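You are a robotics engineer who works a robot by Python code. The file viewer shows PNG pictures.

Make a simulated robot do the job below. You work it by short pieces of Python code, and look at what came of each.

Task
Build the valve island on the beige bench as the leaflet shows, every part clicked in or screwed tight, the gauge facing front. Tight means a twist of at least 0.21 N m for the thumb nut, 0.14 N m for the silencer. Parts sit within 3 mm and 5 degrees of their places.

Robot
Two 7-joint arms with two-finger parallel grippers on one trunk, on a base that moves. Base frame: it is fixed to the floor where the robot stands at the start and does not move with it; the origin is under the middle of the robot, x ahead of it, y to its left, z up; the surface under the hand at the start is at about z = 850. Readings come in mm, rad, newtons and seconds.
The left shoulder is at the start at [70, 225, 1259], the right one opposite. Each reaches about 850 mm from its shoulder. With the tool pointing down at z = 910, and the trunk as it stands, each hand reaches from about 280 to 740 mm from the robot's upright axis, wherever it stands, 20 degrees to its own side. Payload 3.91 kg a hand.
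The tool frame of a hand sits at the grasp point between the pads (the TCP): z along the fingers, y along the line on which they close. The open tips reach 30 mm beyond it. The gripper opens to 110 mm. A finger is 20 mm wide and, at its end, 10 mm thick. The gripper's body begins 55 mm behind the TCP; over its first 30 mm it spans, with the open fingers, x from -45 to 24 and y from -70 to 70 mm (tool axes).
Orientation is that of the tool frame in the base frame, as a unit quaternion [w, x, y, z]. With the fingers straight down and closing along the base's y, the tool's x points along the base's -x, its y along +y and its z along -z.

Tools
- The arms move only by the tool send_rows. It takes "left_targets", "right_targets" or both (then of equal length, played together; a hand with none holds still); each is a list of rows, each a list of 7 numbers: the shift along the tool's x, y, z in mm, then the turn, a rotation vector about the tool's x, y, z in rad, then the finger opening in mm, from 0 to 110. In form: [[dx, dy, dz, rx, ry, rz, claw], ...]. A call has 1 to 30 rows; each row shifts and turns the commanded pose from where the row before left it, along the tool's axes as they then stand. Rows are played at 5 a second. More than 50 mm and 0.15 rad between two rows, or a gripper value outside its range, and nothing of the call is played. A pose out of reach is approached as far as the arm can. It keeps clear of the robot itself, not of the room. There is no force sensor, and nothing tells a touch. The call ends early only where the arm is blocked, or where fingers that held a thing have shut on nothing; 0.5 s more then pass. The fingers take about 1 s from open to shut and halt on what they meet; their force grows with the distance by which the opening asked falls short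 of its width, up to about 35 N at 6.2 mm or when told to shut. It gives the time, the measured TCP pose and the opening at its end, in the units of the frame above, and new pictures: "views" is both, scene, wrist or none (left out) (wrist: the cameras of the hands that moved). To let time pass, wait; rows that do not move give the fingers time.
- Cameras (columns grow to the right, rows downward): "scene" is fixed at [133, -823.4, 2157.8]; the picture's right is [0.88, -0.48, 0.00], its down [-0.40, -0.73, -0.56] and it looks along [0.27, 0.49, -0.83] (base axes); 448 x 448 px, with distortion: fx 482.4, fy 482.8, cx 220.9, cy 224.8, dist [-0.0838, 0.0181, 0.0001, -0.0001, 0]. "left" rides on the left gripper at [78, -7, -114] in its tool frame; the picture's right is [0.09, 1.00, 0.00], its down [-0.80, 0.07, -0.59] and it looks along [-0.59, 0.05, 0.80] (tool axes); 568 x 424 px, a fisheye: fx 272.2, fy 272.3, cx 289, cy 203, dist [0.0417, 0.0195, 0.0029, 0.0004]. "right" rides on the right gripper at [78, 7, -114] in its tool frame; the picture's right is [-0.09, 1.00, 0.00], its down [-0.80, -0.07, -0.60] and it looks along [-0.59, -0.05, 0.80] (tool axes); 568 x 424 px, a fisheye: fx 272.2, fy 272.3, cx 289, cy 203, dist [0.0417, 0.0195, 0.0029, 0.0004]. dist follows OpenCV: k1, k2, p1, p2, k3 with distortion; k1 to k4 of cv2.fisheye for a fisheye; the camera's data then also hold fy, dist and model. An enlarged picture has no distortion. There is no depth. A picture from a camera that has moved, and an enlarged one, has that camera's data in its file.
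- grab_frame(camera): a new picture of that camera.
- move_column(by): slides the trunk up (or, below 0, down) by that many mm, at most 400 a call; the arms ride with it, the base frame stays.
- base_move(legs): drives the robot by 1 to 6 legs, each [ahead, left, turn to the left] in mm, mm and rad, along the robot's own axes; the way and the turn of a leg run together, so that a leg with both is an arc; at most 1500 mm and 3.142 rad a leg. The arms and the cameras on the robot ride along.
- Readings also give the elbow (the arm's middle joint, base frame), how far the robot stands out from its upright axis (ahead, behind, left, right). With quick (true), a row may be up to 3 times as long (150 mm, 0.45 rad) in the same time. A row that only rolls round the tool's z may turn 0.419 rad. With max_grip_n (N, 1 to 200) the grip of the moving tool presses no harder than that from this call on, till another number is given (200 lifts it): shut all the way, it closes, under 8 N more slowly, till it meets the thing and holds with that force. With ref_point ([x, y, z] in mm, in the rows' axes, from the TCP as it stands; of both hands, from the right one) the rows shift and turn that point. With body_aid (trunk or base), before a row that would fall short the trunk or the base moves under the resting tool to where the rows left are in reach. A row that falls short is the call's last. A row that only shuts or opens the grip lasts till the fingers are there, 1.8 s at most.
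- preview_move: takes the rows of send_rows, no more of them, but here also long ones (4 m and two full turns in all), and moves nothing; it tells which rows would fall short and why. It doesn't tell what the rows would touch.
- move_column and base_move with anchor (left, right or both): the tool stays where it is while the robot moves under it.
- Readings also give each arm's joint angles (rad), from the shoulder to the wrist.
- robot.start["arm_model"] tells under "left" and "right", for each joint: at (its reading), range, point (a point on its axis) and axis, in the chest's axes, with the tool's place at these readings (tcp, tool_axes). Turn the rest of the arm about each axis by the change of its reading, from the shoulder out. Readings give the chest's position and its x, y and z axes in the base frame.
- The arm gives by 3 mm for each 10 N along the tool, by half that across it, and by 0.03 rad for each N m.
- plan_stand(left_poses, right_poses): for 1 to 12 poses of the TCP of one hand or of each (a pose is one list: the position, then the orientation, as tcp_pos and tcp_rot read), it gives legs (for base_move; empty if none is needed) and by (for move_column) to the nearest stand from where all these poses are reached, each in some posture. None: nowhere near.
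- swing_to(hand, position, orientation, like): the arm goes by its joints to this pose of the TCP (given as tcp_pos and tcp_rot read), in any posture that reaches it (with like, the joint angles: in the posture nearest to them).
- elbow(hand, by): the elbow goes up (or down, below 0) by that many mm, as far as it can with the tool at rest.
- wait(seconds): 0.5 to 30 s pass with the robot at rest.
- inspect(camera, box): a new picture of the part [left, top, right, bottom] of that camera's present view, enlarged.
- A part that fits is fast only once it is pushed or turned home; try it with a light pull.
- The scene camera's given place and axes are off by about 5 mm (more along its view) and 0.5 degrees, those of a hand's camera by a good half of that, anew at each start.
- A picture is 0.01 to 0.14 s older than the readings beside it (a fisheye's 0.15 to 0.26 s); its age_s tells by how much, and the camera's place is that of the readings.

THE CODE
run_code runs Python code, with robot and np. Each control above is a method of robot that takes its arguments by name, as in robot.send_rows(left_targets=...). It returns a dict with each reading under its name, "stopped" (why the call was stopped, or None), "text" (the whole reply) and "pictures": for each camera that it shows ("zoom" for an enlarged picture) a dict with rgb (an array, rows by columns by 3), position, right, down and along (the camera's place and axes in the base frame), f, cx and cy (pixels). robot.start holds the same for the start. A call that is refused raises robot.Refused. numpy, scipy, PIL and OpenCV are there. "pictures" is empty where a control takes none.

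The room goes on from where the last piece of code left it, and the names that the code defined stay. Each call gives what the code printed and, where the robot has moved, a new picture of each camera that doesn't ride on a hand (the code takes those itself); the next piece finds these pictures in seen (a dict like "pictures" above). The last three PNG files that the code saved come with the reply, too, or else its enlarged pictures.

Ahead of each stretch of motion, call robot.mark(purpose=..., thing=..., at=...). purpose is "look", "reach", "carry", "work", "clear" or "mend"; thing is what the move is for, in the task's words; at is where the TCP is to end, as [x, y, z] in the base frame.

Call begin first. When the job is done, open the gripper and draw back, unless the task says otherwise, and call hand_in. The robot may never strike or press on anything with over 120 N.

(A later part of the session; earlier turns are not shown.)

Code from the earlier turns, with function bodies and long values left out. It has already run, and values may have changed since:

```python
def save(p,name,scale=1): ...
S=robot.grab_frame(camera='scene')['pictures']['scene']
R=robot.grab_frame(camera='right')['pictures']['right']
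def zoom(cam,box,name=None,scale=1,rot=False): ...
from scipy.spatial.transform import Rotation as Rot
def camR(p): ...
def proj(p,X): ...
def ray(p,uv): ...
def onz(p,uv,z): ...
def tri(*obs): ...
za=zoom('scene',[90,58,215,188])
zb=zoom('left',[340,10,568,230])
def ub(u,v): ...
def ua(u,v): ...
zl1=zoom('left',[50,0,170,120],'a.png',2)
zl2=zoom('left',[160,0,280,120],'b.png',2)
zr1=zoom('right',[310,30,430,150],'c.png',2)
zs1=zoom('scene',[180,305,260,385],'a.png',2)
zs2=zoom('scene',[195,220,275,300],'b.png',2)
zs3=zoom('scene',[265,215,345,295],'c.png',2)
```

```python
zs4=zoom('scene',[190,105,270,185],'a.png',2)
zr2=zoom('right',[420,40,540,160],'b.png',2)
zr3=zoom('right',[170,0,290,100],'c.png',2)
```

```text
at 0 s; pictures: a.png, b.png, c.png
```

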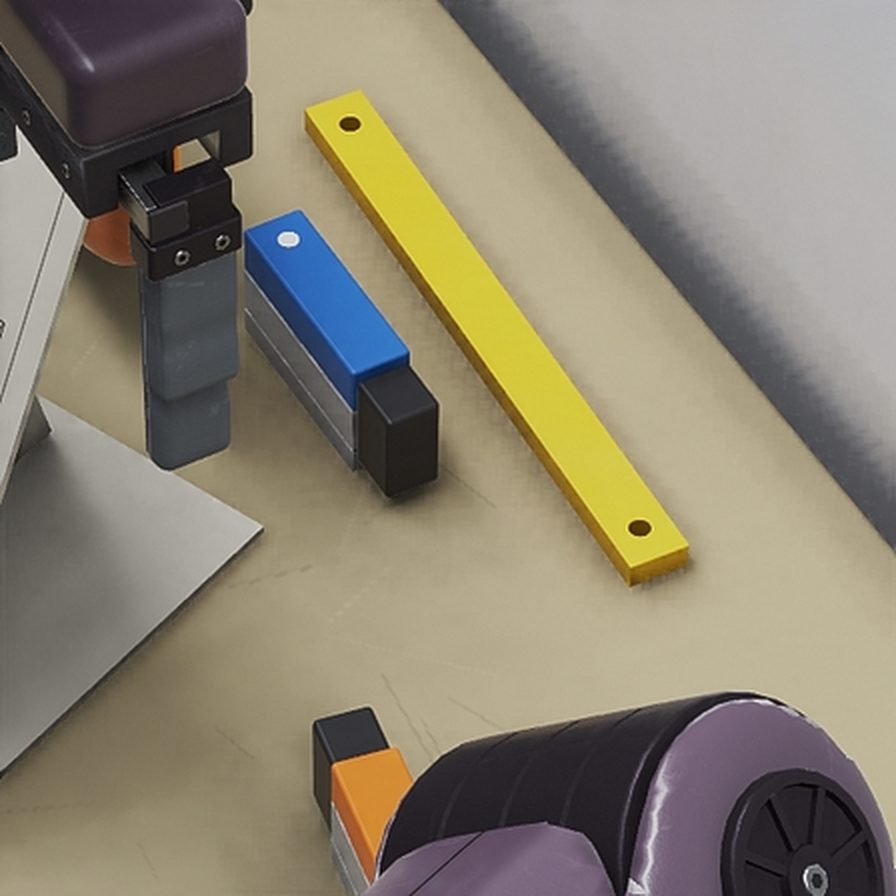

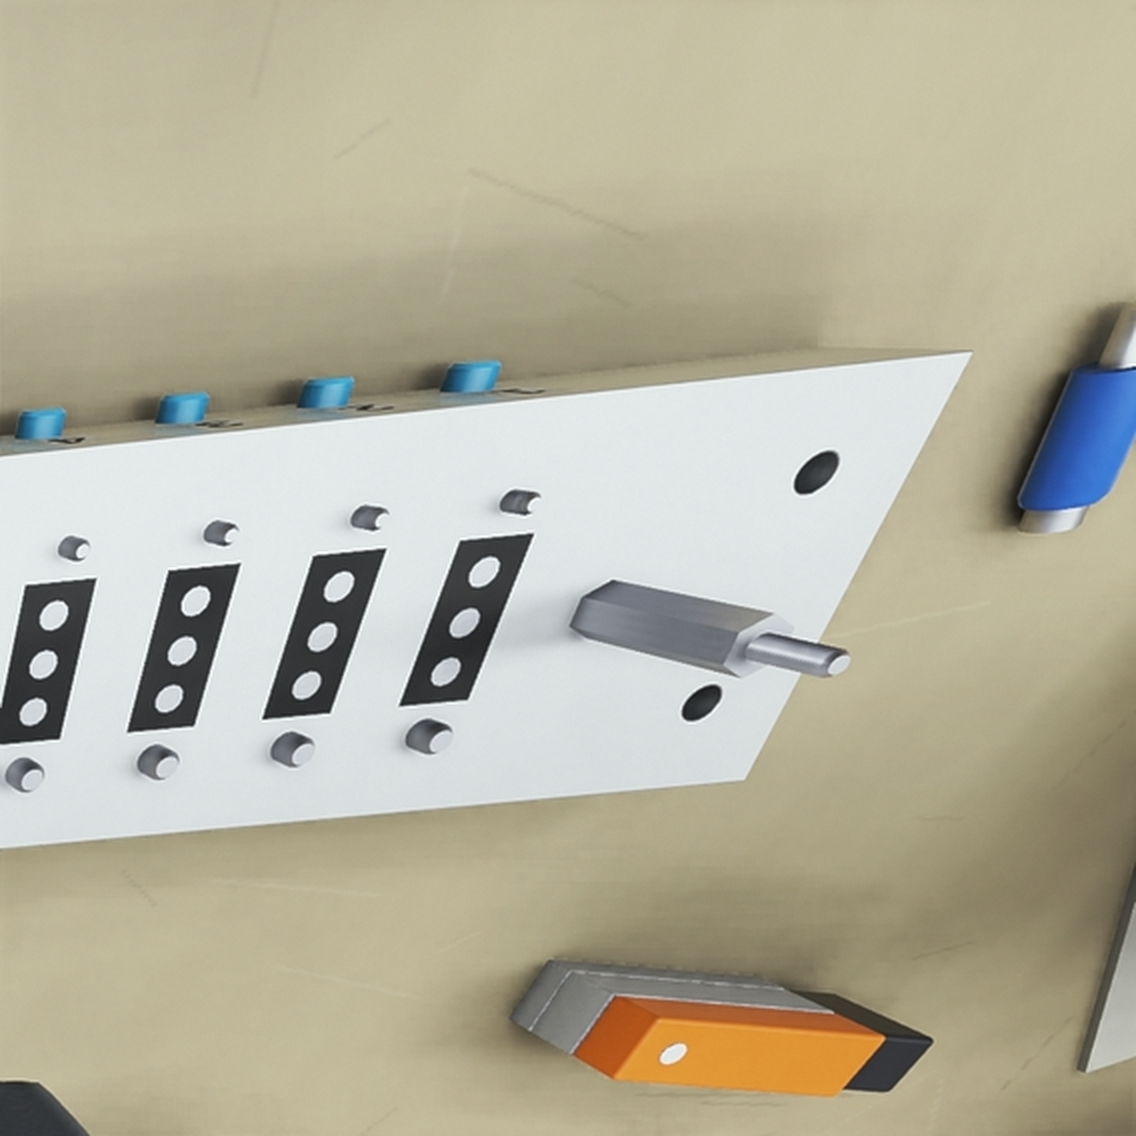

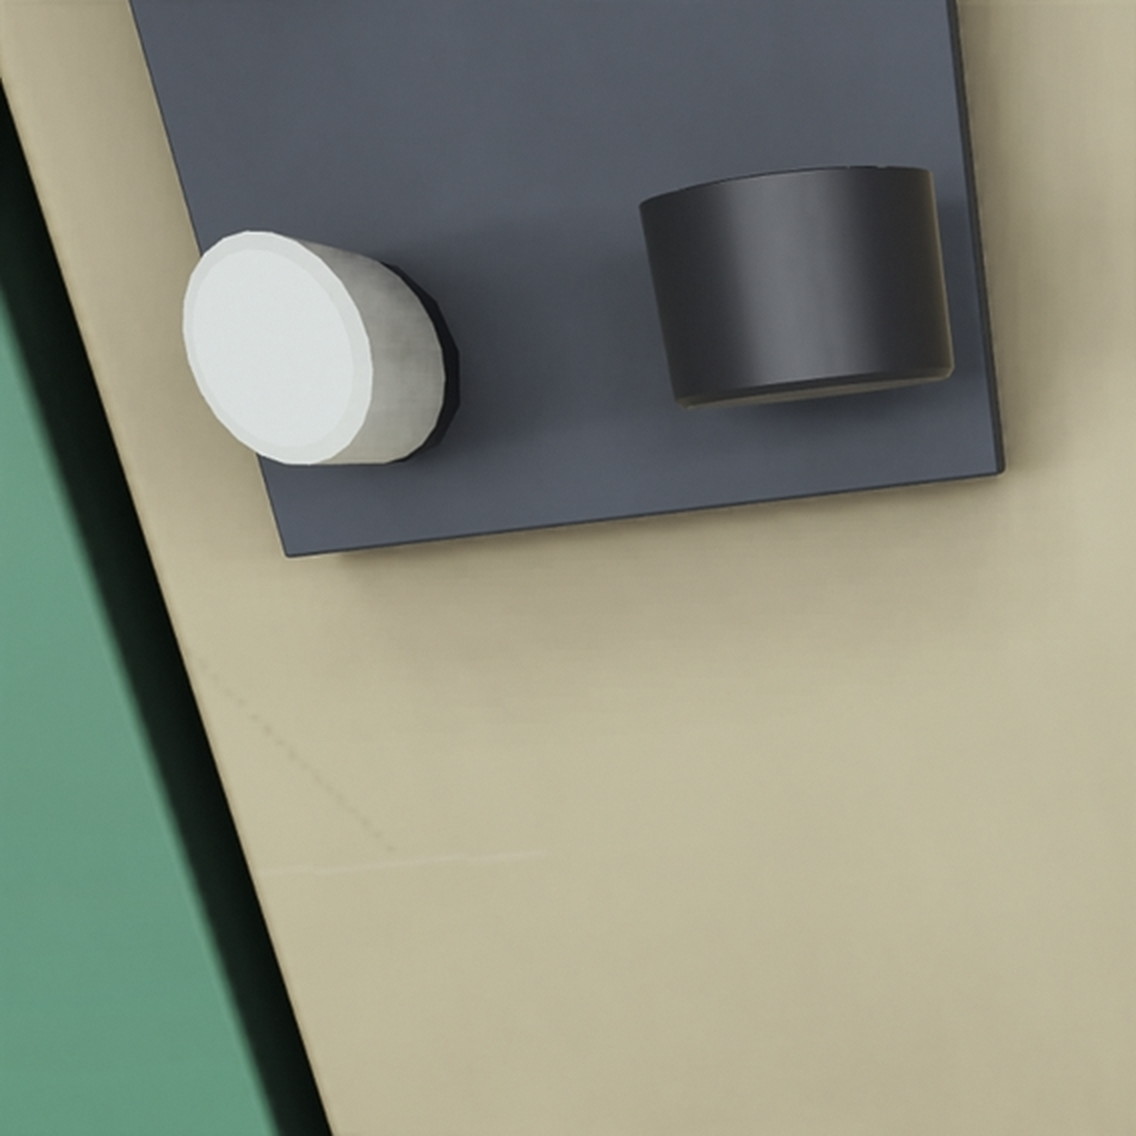

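```python
def h(u,v): return (u/2-.25,v/2-.25)
F={}
def T(name,*o):
    X,e=tri(*[(p,h(*uv)) for p,uv in o]);F[name]=X;print(name,X,np.round(e,2));return X
T('cFR',(zl1,(161,346)),(zr1,(213,388)))
T('cBR',(zl1,(387,808)),(zr1,(209,956)))
T('cFL',(zl2,(874,254)),(zr2,(972,351)))
T('cBL',(zl2,(876,846)),(zr2,(745,779)))
T('g5',(zl1,(656,635)),(zr1,(739,644)))
T('g1',(zl2,(383,527)),(zr2,(465,622)))
T('stR',(zl1,(296,628)),(zr1,(670,763)))
T('stL',(zl2,(456,573)),(zr2,(839,663)))
T('hFR',(zl1,(314,476)),(zr1,(342,520)))
T('hBR',(zl1,(427,724)),(zr1,(328,830)))
T('hFL',(zl2,(754,394)),(zr2,(816,472)))
T('hBL',(zl2,(766,717)),(zr2,(702,703)))
T('pf5',(zl1,(588,500)),(zr1,(783,476)))
T('pb5',(zl1,(680,756)),(zr1,(728,811)))
T('pf1',(zl2,(344,347)),(zr2,(533,503)))
T('pb1',(zl2,(394,694)),(zr2,(440,739)))
print('with scene')
T('g5s',(zl1,(656,635)),(zr1,(739,644)),(zs2,(417,464)))
T('cFRs',(zl1,(161,346)),(zr1,(213,388)),(zs2,(435,824)))
T('cBRs',(zl1,(387,808)),(zr1,(209,956)),(zs2,(758,660)))
T('stRs',(zl1,(296,628)),(zr1,(670,763)),(zs2,(486,435)))
```

```text
cFR [ 464.28 -297.97  894.82] [0.21 0.21]
cBR [ 562.73 -297.32  895.  ] [0.06 0.06]
cFL [462.71  34.89 895.9 ] [0.56 0.56]
cBL [560.75  35.43 896.73] [0.28 0.28]
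g5 [ 513.18 -202.5   895.66] [0.2 0.2]
g1 [512.31 -59.46 896.3 ] [0.38 0.38]
stR [ 513.28 -236.3   961.37] [0.23 0.23]
stL [511.99 -25.51 962.14] [0.54 0.54]
hFR [ 486.52 -275.17  894.97] [0.25 0.25]
hBR [ 540.05 -274.93  895.01] [0.06 0.06]
hFL [485.11  12.63 895.94] [0.45 0.45]
hBL [538.62  13.01 896.4 ] [0.18 0.18]
pf5 [ 485.11 -202.66  902.95] [0.37 0.37]
pb5 [ 540.61 -202.35  902.99] [0.04 0.04]
pf1 [484.56 -59.62 903.14] [0.48 0.48]
pb1 [539.85 -59.36 903.38] [0.35 0.35]
with scene
g5s [ 511.31 -205.75  888.98] [2.84 6.16 7.45]
cFRs [ 462.35 -301.82  887.59] [2.89 5.46 5.93]
cBRs [ 561.47 -301.03  888.62] [2.78 5.64 7.05]
stRs [ 511.29 -239.61  956.18] [2.9  5.62 7.2 ]
at 0 s; pictures: none, as the robot has not moved
```

```python
zl3=zoom('left',[235,95,335,195],'a.png',2)
zr4=zoom('right',[290,135,390,240],'b.png',2)
zl4=zoom('left',[50,100,150,200],'c.png',2)
```

```text
at 0 s; pictures: a.png, b.png, c.png
```

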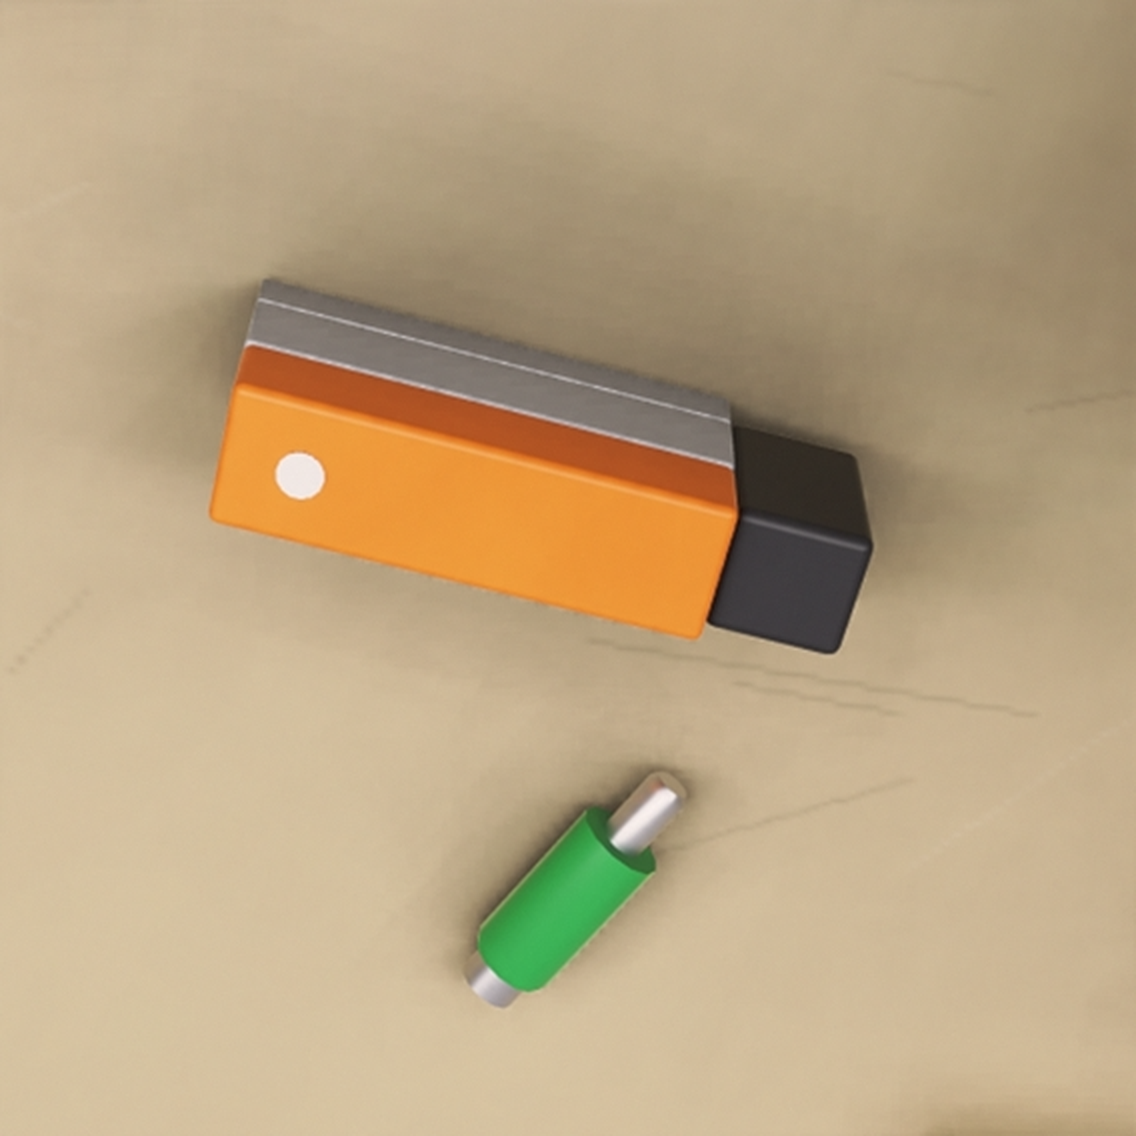

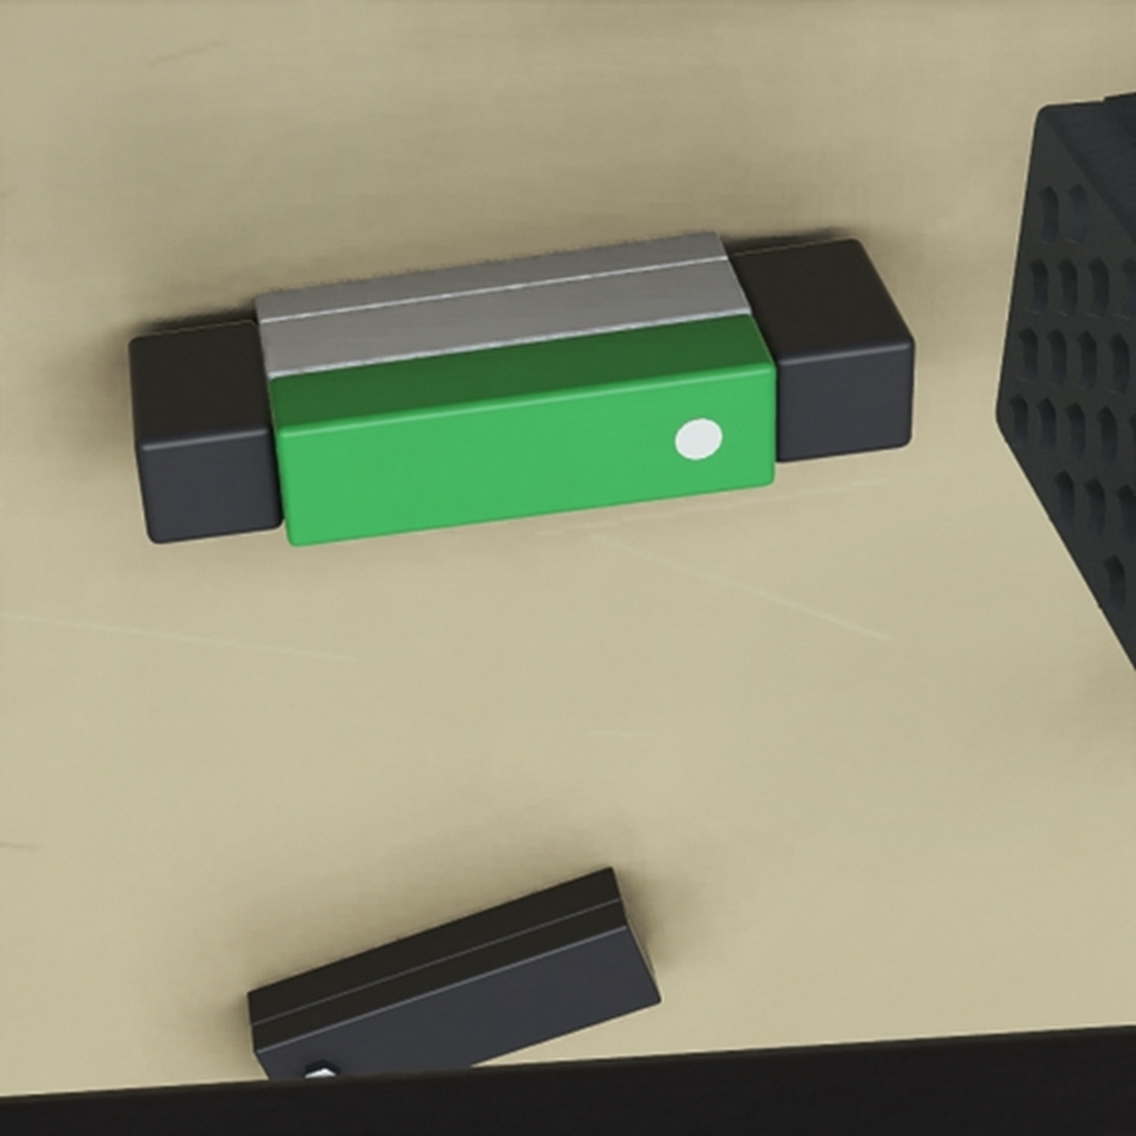

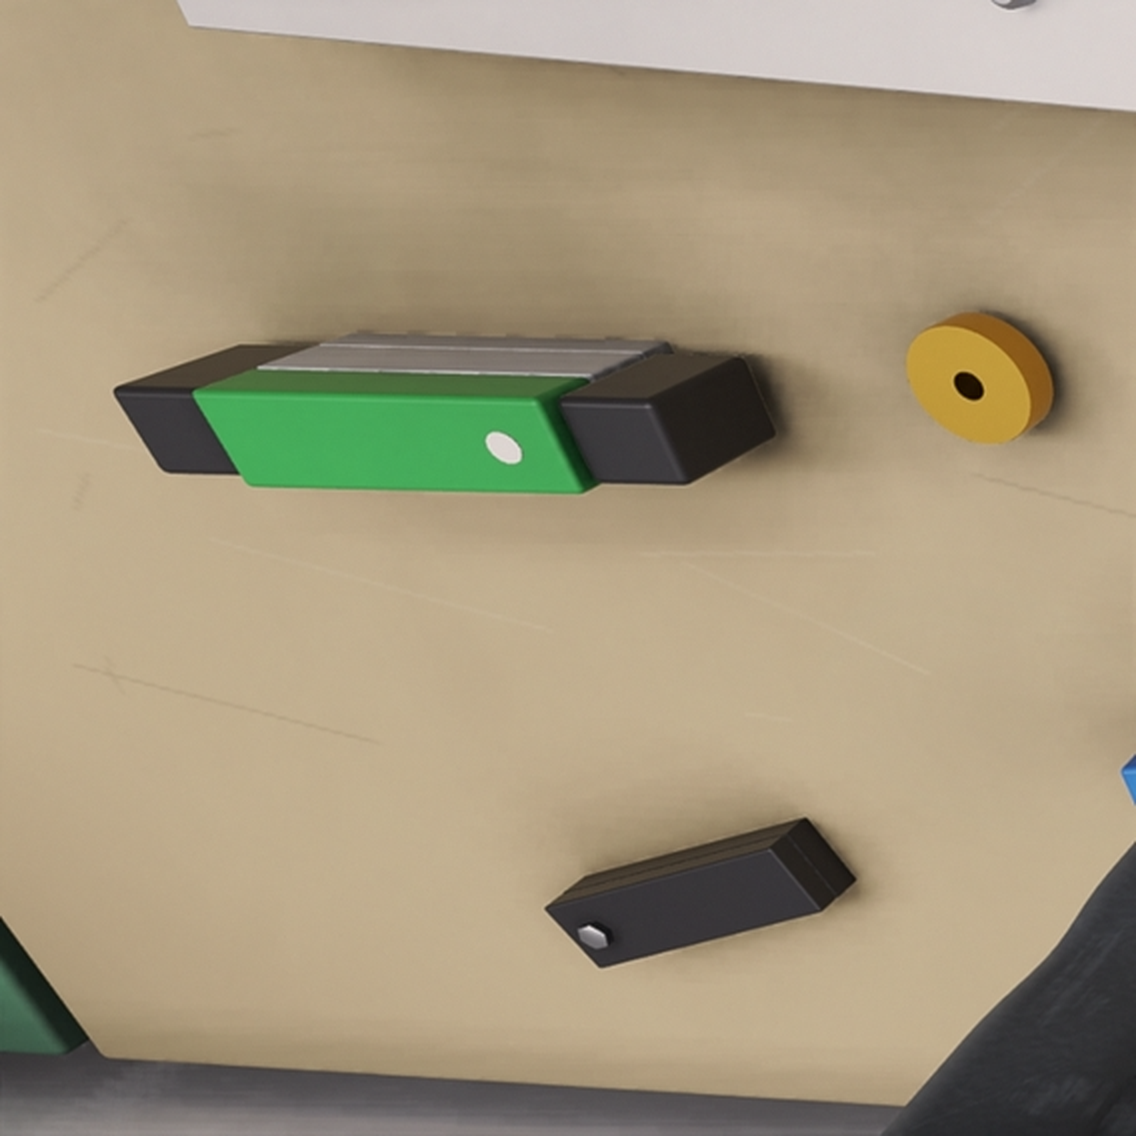

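```python
zl5=zoom('left',[305,150,395,230],'a.png',2)
zr5=zoom('right',[488,145,568,225],'b.png',2)
zl6=zoom('left',[135,125,215,205],'c.png',2)
```

```text
at 0 s; pictures: a.png, b.png, c.png
```

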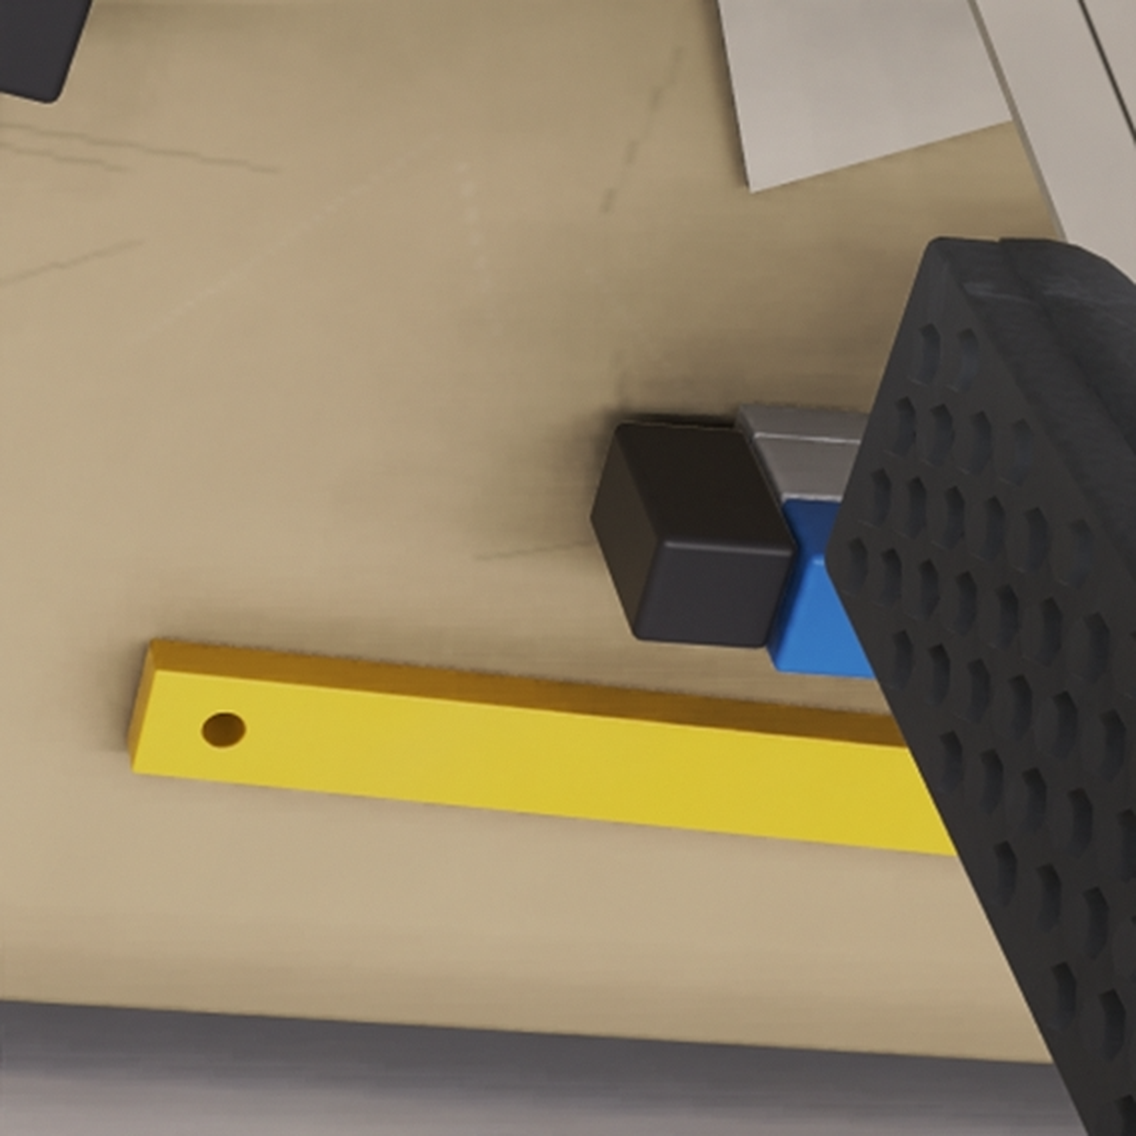

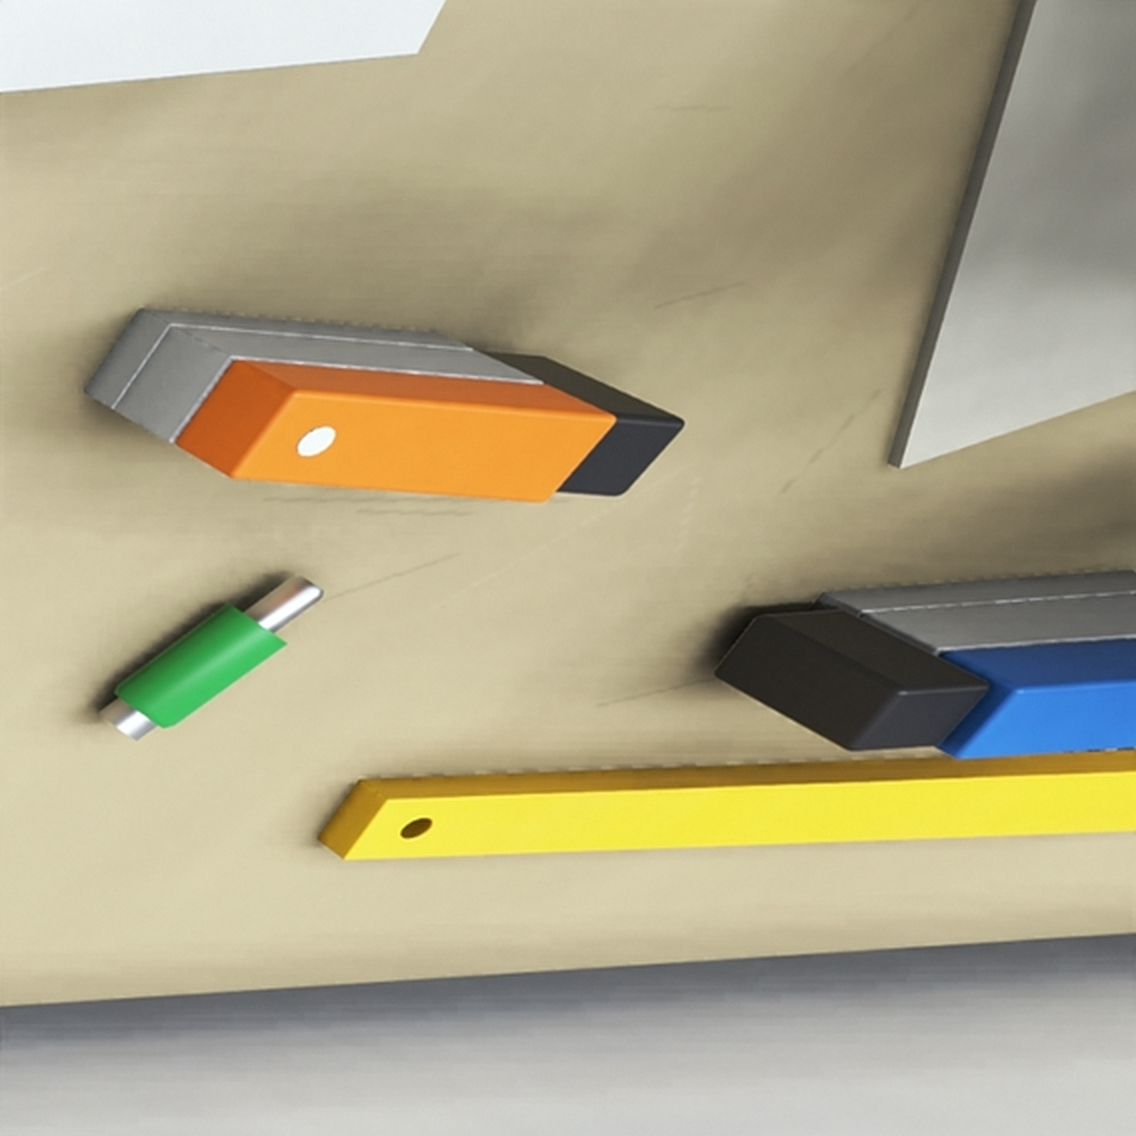

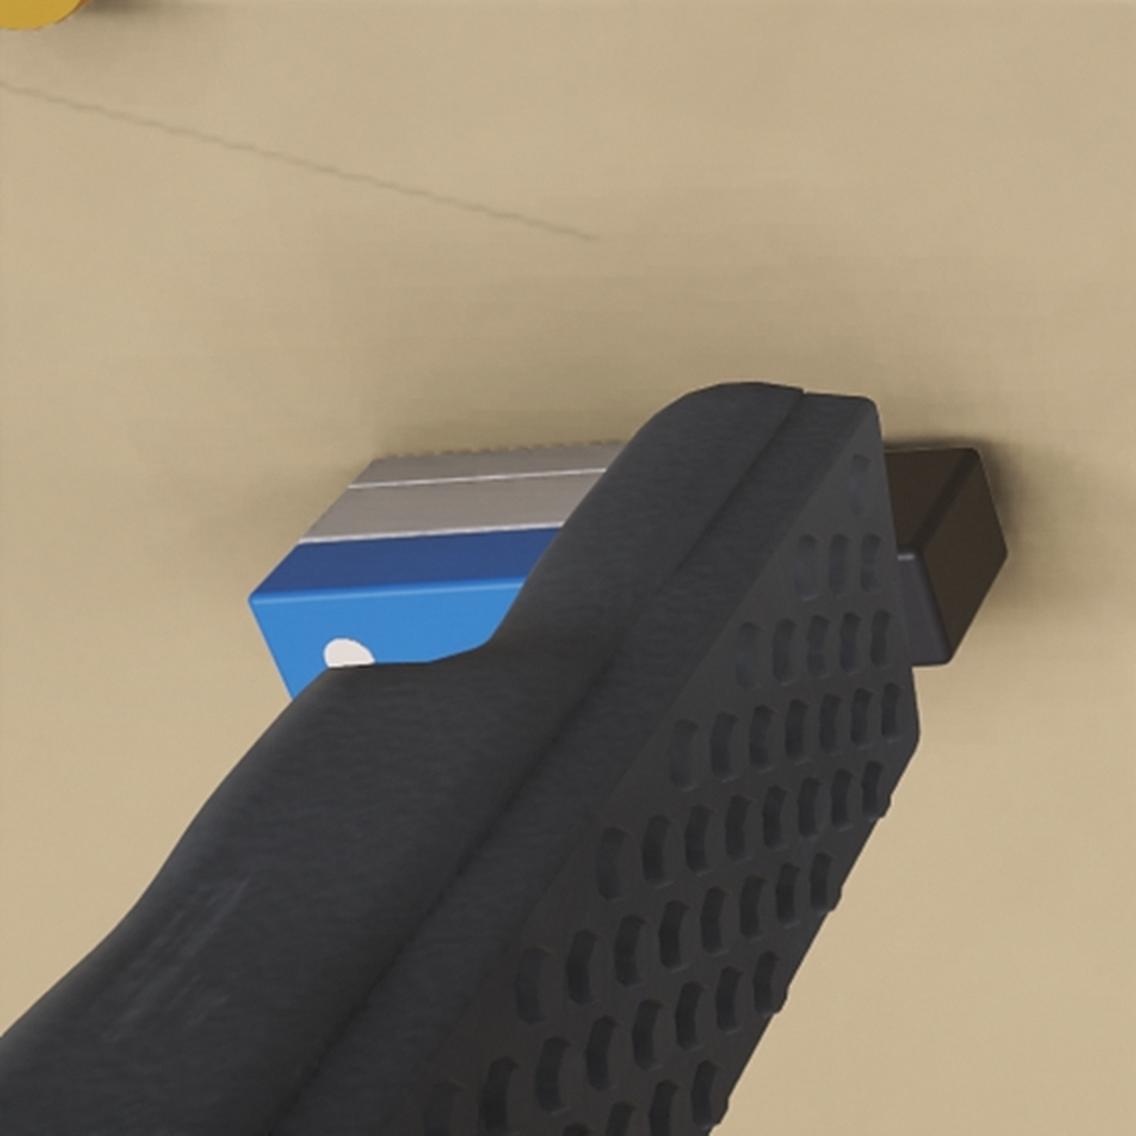

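```python
T('o_dot',(zl3,(300,475)),(zr5,(316,441)))
T('o_c1',(zl3,(236,385)),(zr5,(292,392)))
T('o_c2',(zl3,(739,510)),(zr5,(616,417)))
T('o_c3',(zl3,(699,641)),(zr5,(547,502)))
T('o_c4',(zl3,(208,520)),(zr5,(232,478)))
T('o_b1',(zl3,(264,279)),(zr5,(141,307)))
T('o_k2',(zl3,(873,542)),(zr5,(686,422)))
T('g_dot',(zl4,(504,447)),(zr4,(698,438)))
T('g_c1',(zl4,(192,391)),(zr4,(279,430)))
T('g_c2',(zl4,(538,398)),(zr4,(775,364)))
T('g_c3',(zl4,(580,493)),(zr4,(774,484)))
T('g_c4',(zl4,(246,486)),(zr4,(289,547)))
T('k_c1',(zl4,(545,908)),(zr4,(256,1052)))
T('k_c2',(zl4,(770,849)),(zr4,(626,926)))
T('k_c3',(zl4,(821,910)),(zr4,(661,1000)))
T('k_b2',(zl4,(806,818)),(zr4,(612,867)))
T('bar_h1',(zl5,(223,729)),(zr5,(416,827)))
T('bar_c1',(zl5,(156,670)),(zr5,(387,799)))
T('bar_c2',(zl5,(134,771)),(zr5,(345,859)))
T('bar_b1',(zl5,(151,639)),(zr5,(360,779)))
T('b1_c1',(zl5,(812,562)),(zr5,(1020,688)))
T('b1_c2',(zl5,(776,671)),(zr5,(957,758)))
T('foot',(zl5,(752,191)),(zr5,(902,467)))
from scipy.optimize import least_squares
so=[('g5',zs2,(417,464)),('cFR',zs2,(435,824)),('cBR',zs2,(758,660)),('stR',zs2,(486,435)),('hFR',zs2,(466,719)),('hBR',zs2,(641,630)),('bar_h1',zs4,(639,527)),('foot',zs4,(263,526)),('k_c2',zs3,(521,364)),('k_c3',zs3,(567,315)),('k_c1',zs3,(745,515)),('g_c1',zs3,(279,686)),('o_c2',zs4,(332,765))]
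def adj(p,x):
    q=dict(p);Rm=Rot.from_rotvec(x[:3]).as_matrix()
    for k in('right','down','along'):q[k]=Rm@p[k]
    q['position']=p['position']+x[3:];return q
def res(x): return np.concatenate([proj(adj(p,x),F[n])[0]-h(*uv) for n,p,uv in so]+[x[:3]/0.009,x[3:]/6])
r=least_squares(res,np.zeros(6),x_scale=[.01]*3+[5]*3);xs=r.x;print(xs[:3]*57.3,xs[3:],r.fun)
def SZ(p,uv,z): return onz(adj(p,xs),h(*uv),z)
zt=F['o_b1'][2]
print('bar h2',SZ(zs4,(350,123),F['bar_h1'][2]))
print('blue1',[SZ(zs4,uv,F['o_dot'][2]) for uv in [(288,239),(245,231),(301,210),(410,359),(353,382)]])
print('nut A',SZ(zs1,(127,113),866),'nut B',onz(zl4,h(968,386),866))
print('blue2',onz(zl6,h(249,600),F['o_dot'][2]),onz(zl6,h(520,585),F['o_dot'][2]))
print('sil',tri((adj(zs1,xs),h(716,492)),(zr3,h(275,348))))
print('block',tri((adj(zs1,xs),h(835,594)),(zr3,h(286,556))))
print('leaflet',tri((adj(za,xs),ua(625,845)),(zb,ub(940,362))),tri((adj(za,xs),ua(82,508)),(zb,ub(300,590))),tri((adj(za,xs),ua(309,117)),(zb,ub(110,220))))
```

```text
o_dot [643.51  52.26 903.65] [0.19 0.19]
o_c1 [631.67  42.77 901.92] [0.2 0.2]
o_c2 [643.79 115.88 902.65] [0.31 0.31]
o_c3 [664.23 112.2  903.63] [0.18 0.18]
o_c4 [651.83  39.03 903.  ] [0.21 0.21]
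o_b1 [630.91  42.56 858.31] [0.03 0.03]
o_k2 [648.48 136.44 899.23] [0.38 0.38]
g_dot [ 642.43 -266.76  901.96] [0.15 0.15]
g_c1 [ 635.94 -330.3   900.95] [0.09 0.09]
g_c2 [ 631.16 -255.65  900.7 ] [0.29 0.29]
g_c3 [ 651.93 -254.54  901.64] [0.15 0.15]
g_c4 [ 657.   -329.45  901.24] [0.11 0.11]
k_c1 [ 788.53 -337.64  874.26] [0.59 0.59]
k_c2 [ 763.22 -267.82  874.08] [0.53 0.53]
k_c3 [ 782.3  -260.47  874.23] [0.47 0.47]
k_b2 [ 762.74 -267.56  857.45] [0.42 0.42]
bar_h1 [791.77 180.05 869.42] [0.8 0.8]
bar_c1 [780.98 167.09 869.02] [0.78 0.78]
bar_c2 [802.08 166.49 869.33] [0.96 0.96]
bar_b1 [780.76 166.99 860.27] [0.74 0.74]
b1_c1 [727.   253.87 905.44] [0.11 0.11]
b1_c2 [747.54 253.88 905.35] [0.64 0.64]
foot [688.48 244.61 863.41] [0.35 0.35]
[ 0.49 -0.34 -0.15] [-0.59 -0.13 -2.34] [ 0.1  -0.12 -0.43  1.13  0.23  0.61  0.89  0.24 -0.44  0.28 -0.12  0.84 -0.08  1.02  0.49 -0.25  1.21 -0.54 -1.36  0.35 -0.39 -0.46 -0.39 -1.91
  0.38 -1.27  0.94 -0.66 -0.28 -0.1  -0.02 -0.39]
bar h2 [800.26 390.29 869.42]
blue1 [array([738.29, 319.79, 903.65]), array([727.63, 329.84, 903.65]), array([748.47, 329.61, 903.65]), array([746.95, 252.81, 903.65]), array([725.85, 252.65, 903.65])]
nut A [ 330.24 -285.73  866.  ] nut B [ 632.08 -181.44  866.  ]
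blue2 [ 712.34 -148.29  903.65] [ 706.51 -109.34  903.65]
sil (array([ 400.1 , -464.5 ,  926.16]), [0.38929372172353305, 0.3892937217234747])
block (array([ 423.1 , -486.91,  878.93]), [0.2477488570768637, 0.2477488570768799])
leaflet (array([514.75, 182.01, 868.29]), [0.42206221313235465, 0.4220622131322014]) (array([358.35, 556.17, 856.44]), [0.7451359074824493, 0.7451359074826915]) (array([ 519.55,  527.33, 1078.88]), [0.04824355723132339, 0.04824355723143634])
at 0 s; pictures: none, as the robot has not moved
```

```python
print({k:v for k,v in R.items() if k!='rgb'})
zq=zoom('scene',[0,220,228,448],'a.png',2)
zq2=zoom('scene',[150,30,250,130],'b.png',2)
zq3=zoom('left',[400,170,568,330],'c.png',2,True)
Sa=adj(S,xs)
print('bench corner',onz(Sa,(206,403),856),onz(Sa,(386,294),856),onz(Sa,(30,62),856))
def Rz(yaw): # tool down; yaw 0: tool x along -x
    return Rot.from_euler('z',yaw).as_matrix()@np.diag([-1.,1,-1])
def quat(Rm):
    q=Rot.from_matrix(Rm).as_quat();return [float(q[3]),*map(float,q[:3])]
def q2R(q): return Rot.from_quat([q[1],q[2],q[3],q[0]]).as_matrix()
D=np.pi/180
def pose(x,y,z,yaw): return [x,y,z,*quat(Rz(yaw*D))]
r=robot.plan_stand(left_poses=[pose(737,291,912,-90),pose(796,285,888,-90),pose(648,77,912,80),pose(512,-59,950,0),pose(512,-167,950,0),pose(512,-131,980,-90)],right_poses=[pose(776,-299,890,-70),pose(644,-292,912,-87),pose(717,-110,912,98),pose(512,-95,950,0),pose(512,-202,950,0),pose(330,-286,890,0),pose(330,-400,920,0),pose(400,-464,930,0),pose(538,13,960,0)])
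print(r['text'])
```

```text
{'position': array([ 418.8, -352. , 1271. ]), 'right': array([0.09, 1.  , 0.  ]), 'down': array([ 0.8 , -0.07,  0.59]), 'along': array([ 0.59, -0.05, -0.8 ]), 'f': 272.2, 'cx': 289.0, 'cy': 203.0, 'fy': 272.3, 'dist': array([0.04, 0.02, 0.  , 0.  ]), 'model': 'fisheye', 'age_s': 0.233}
bench corner [ 253.67 -523.77  856.  ] [ 874.83 -503.79  856.  ] [ 242.45 1108.35  856.  ]
legs: [[225.0, -75.0, 0.0]]
by: 100.0
at 0 s; pictures: scene, a.png, b.png, c.png
```

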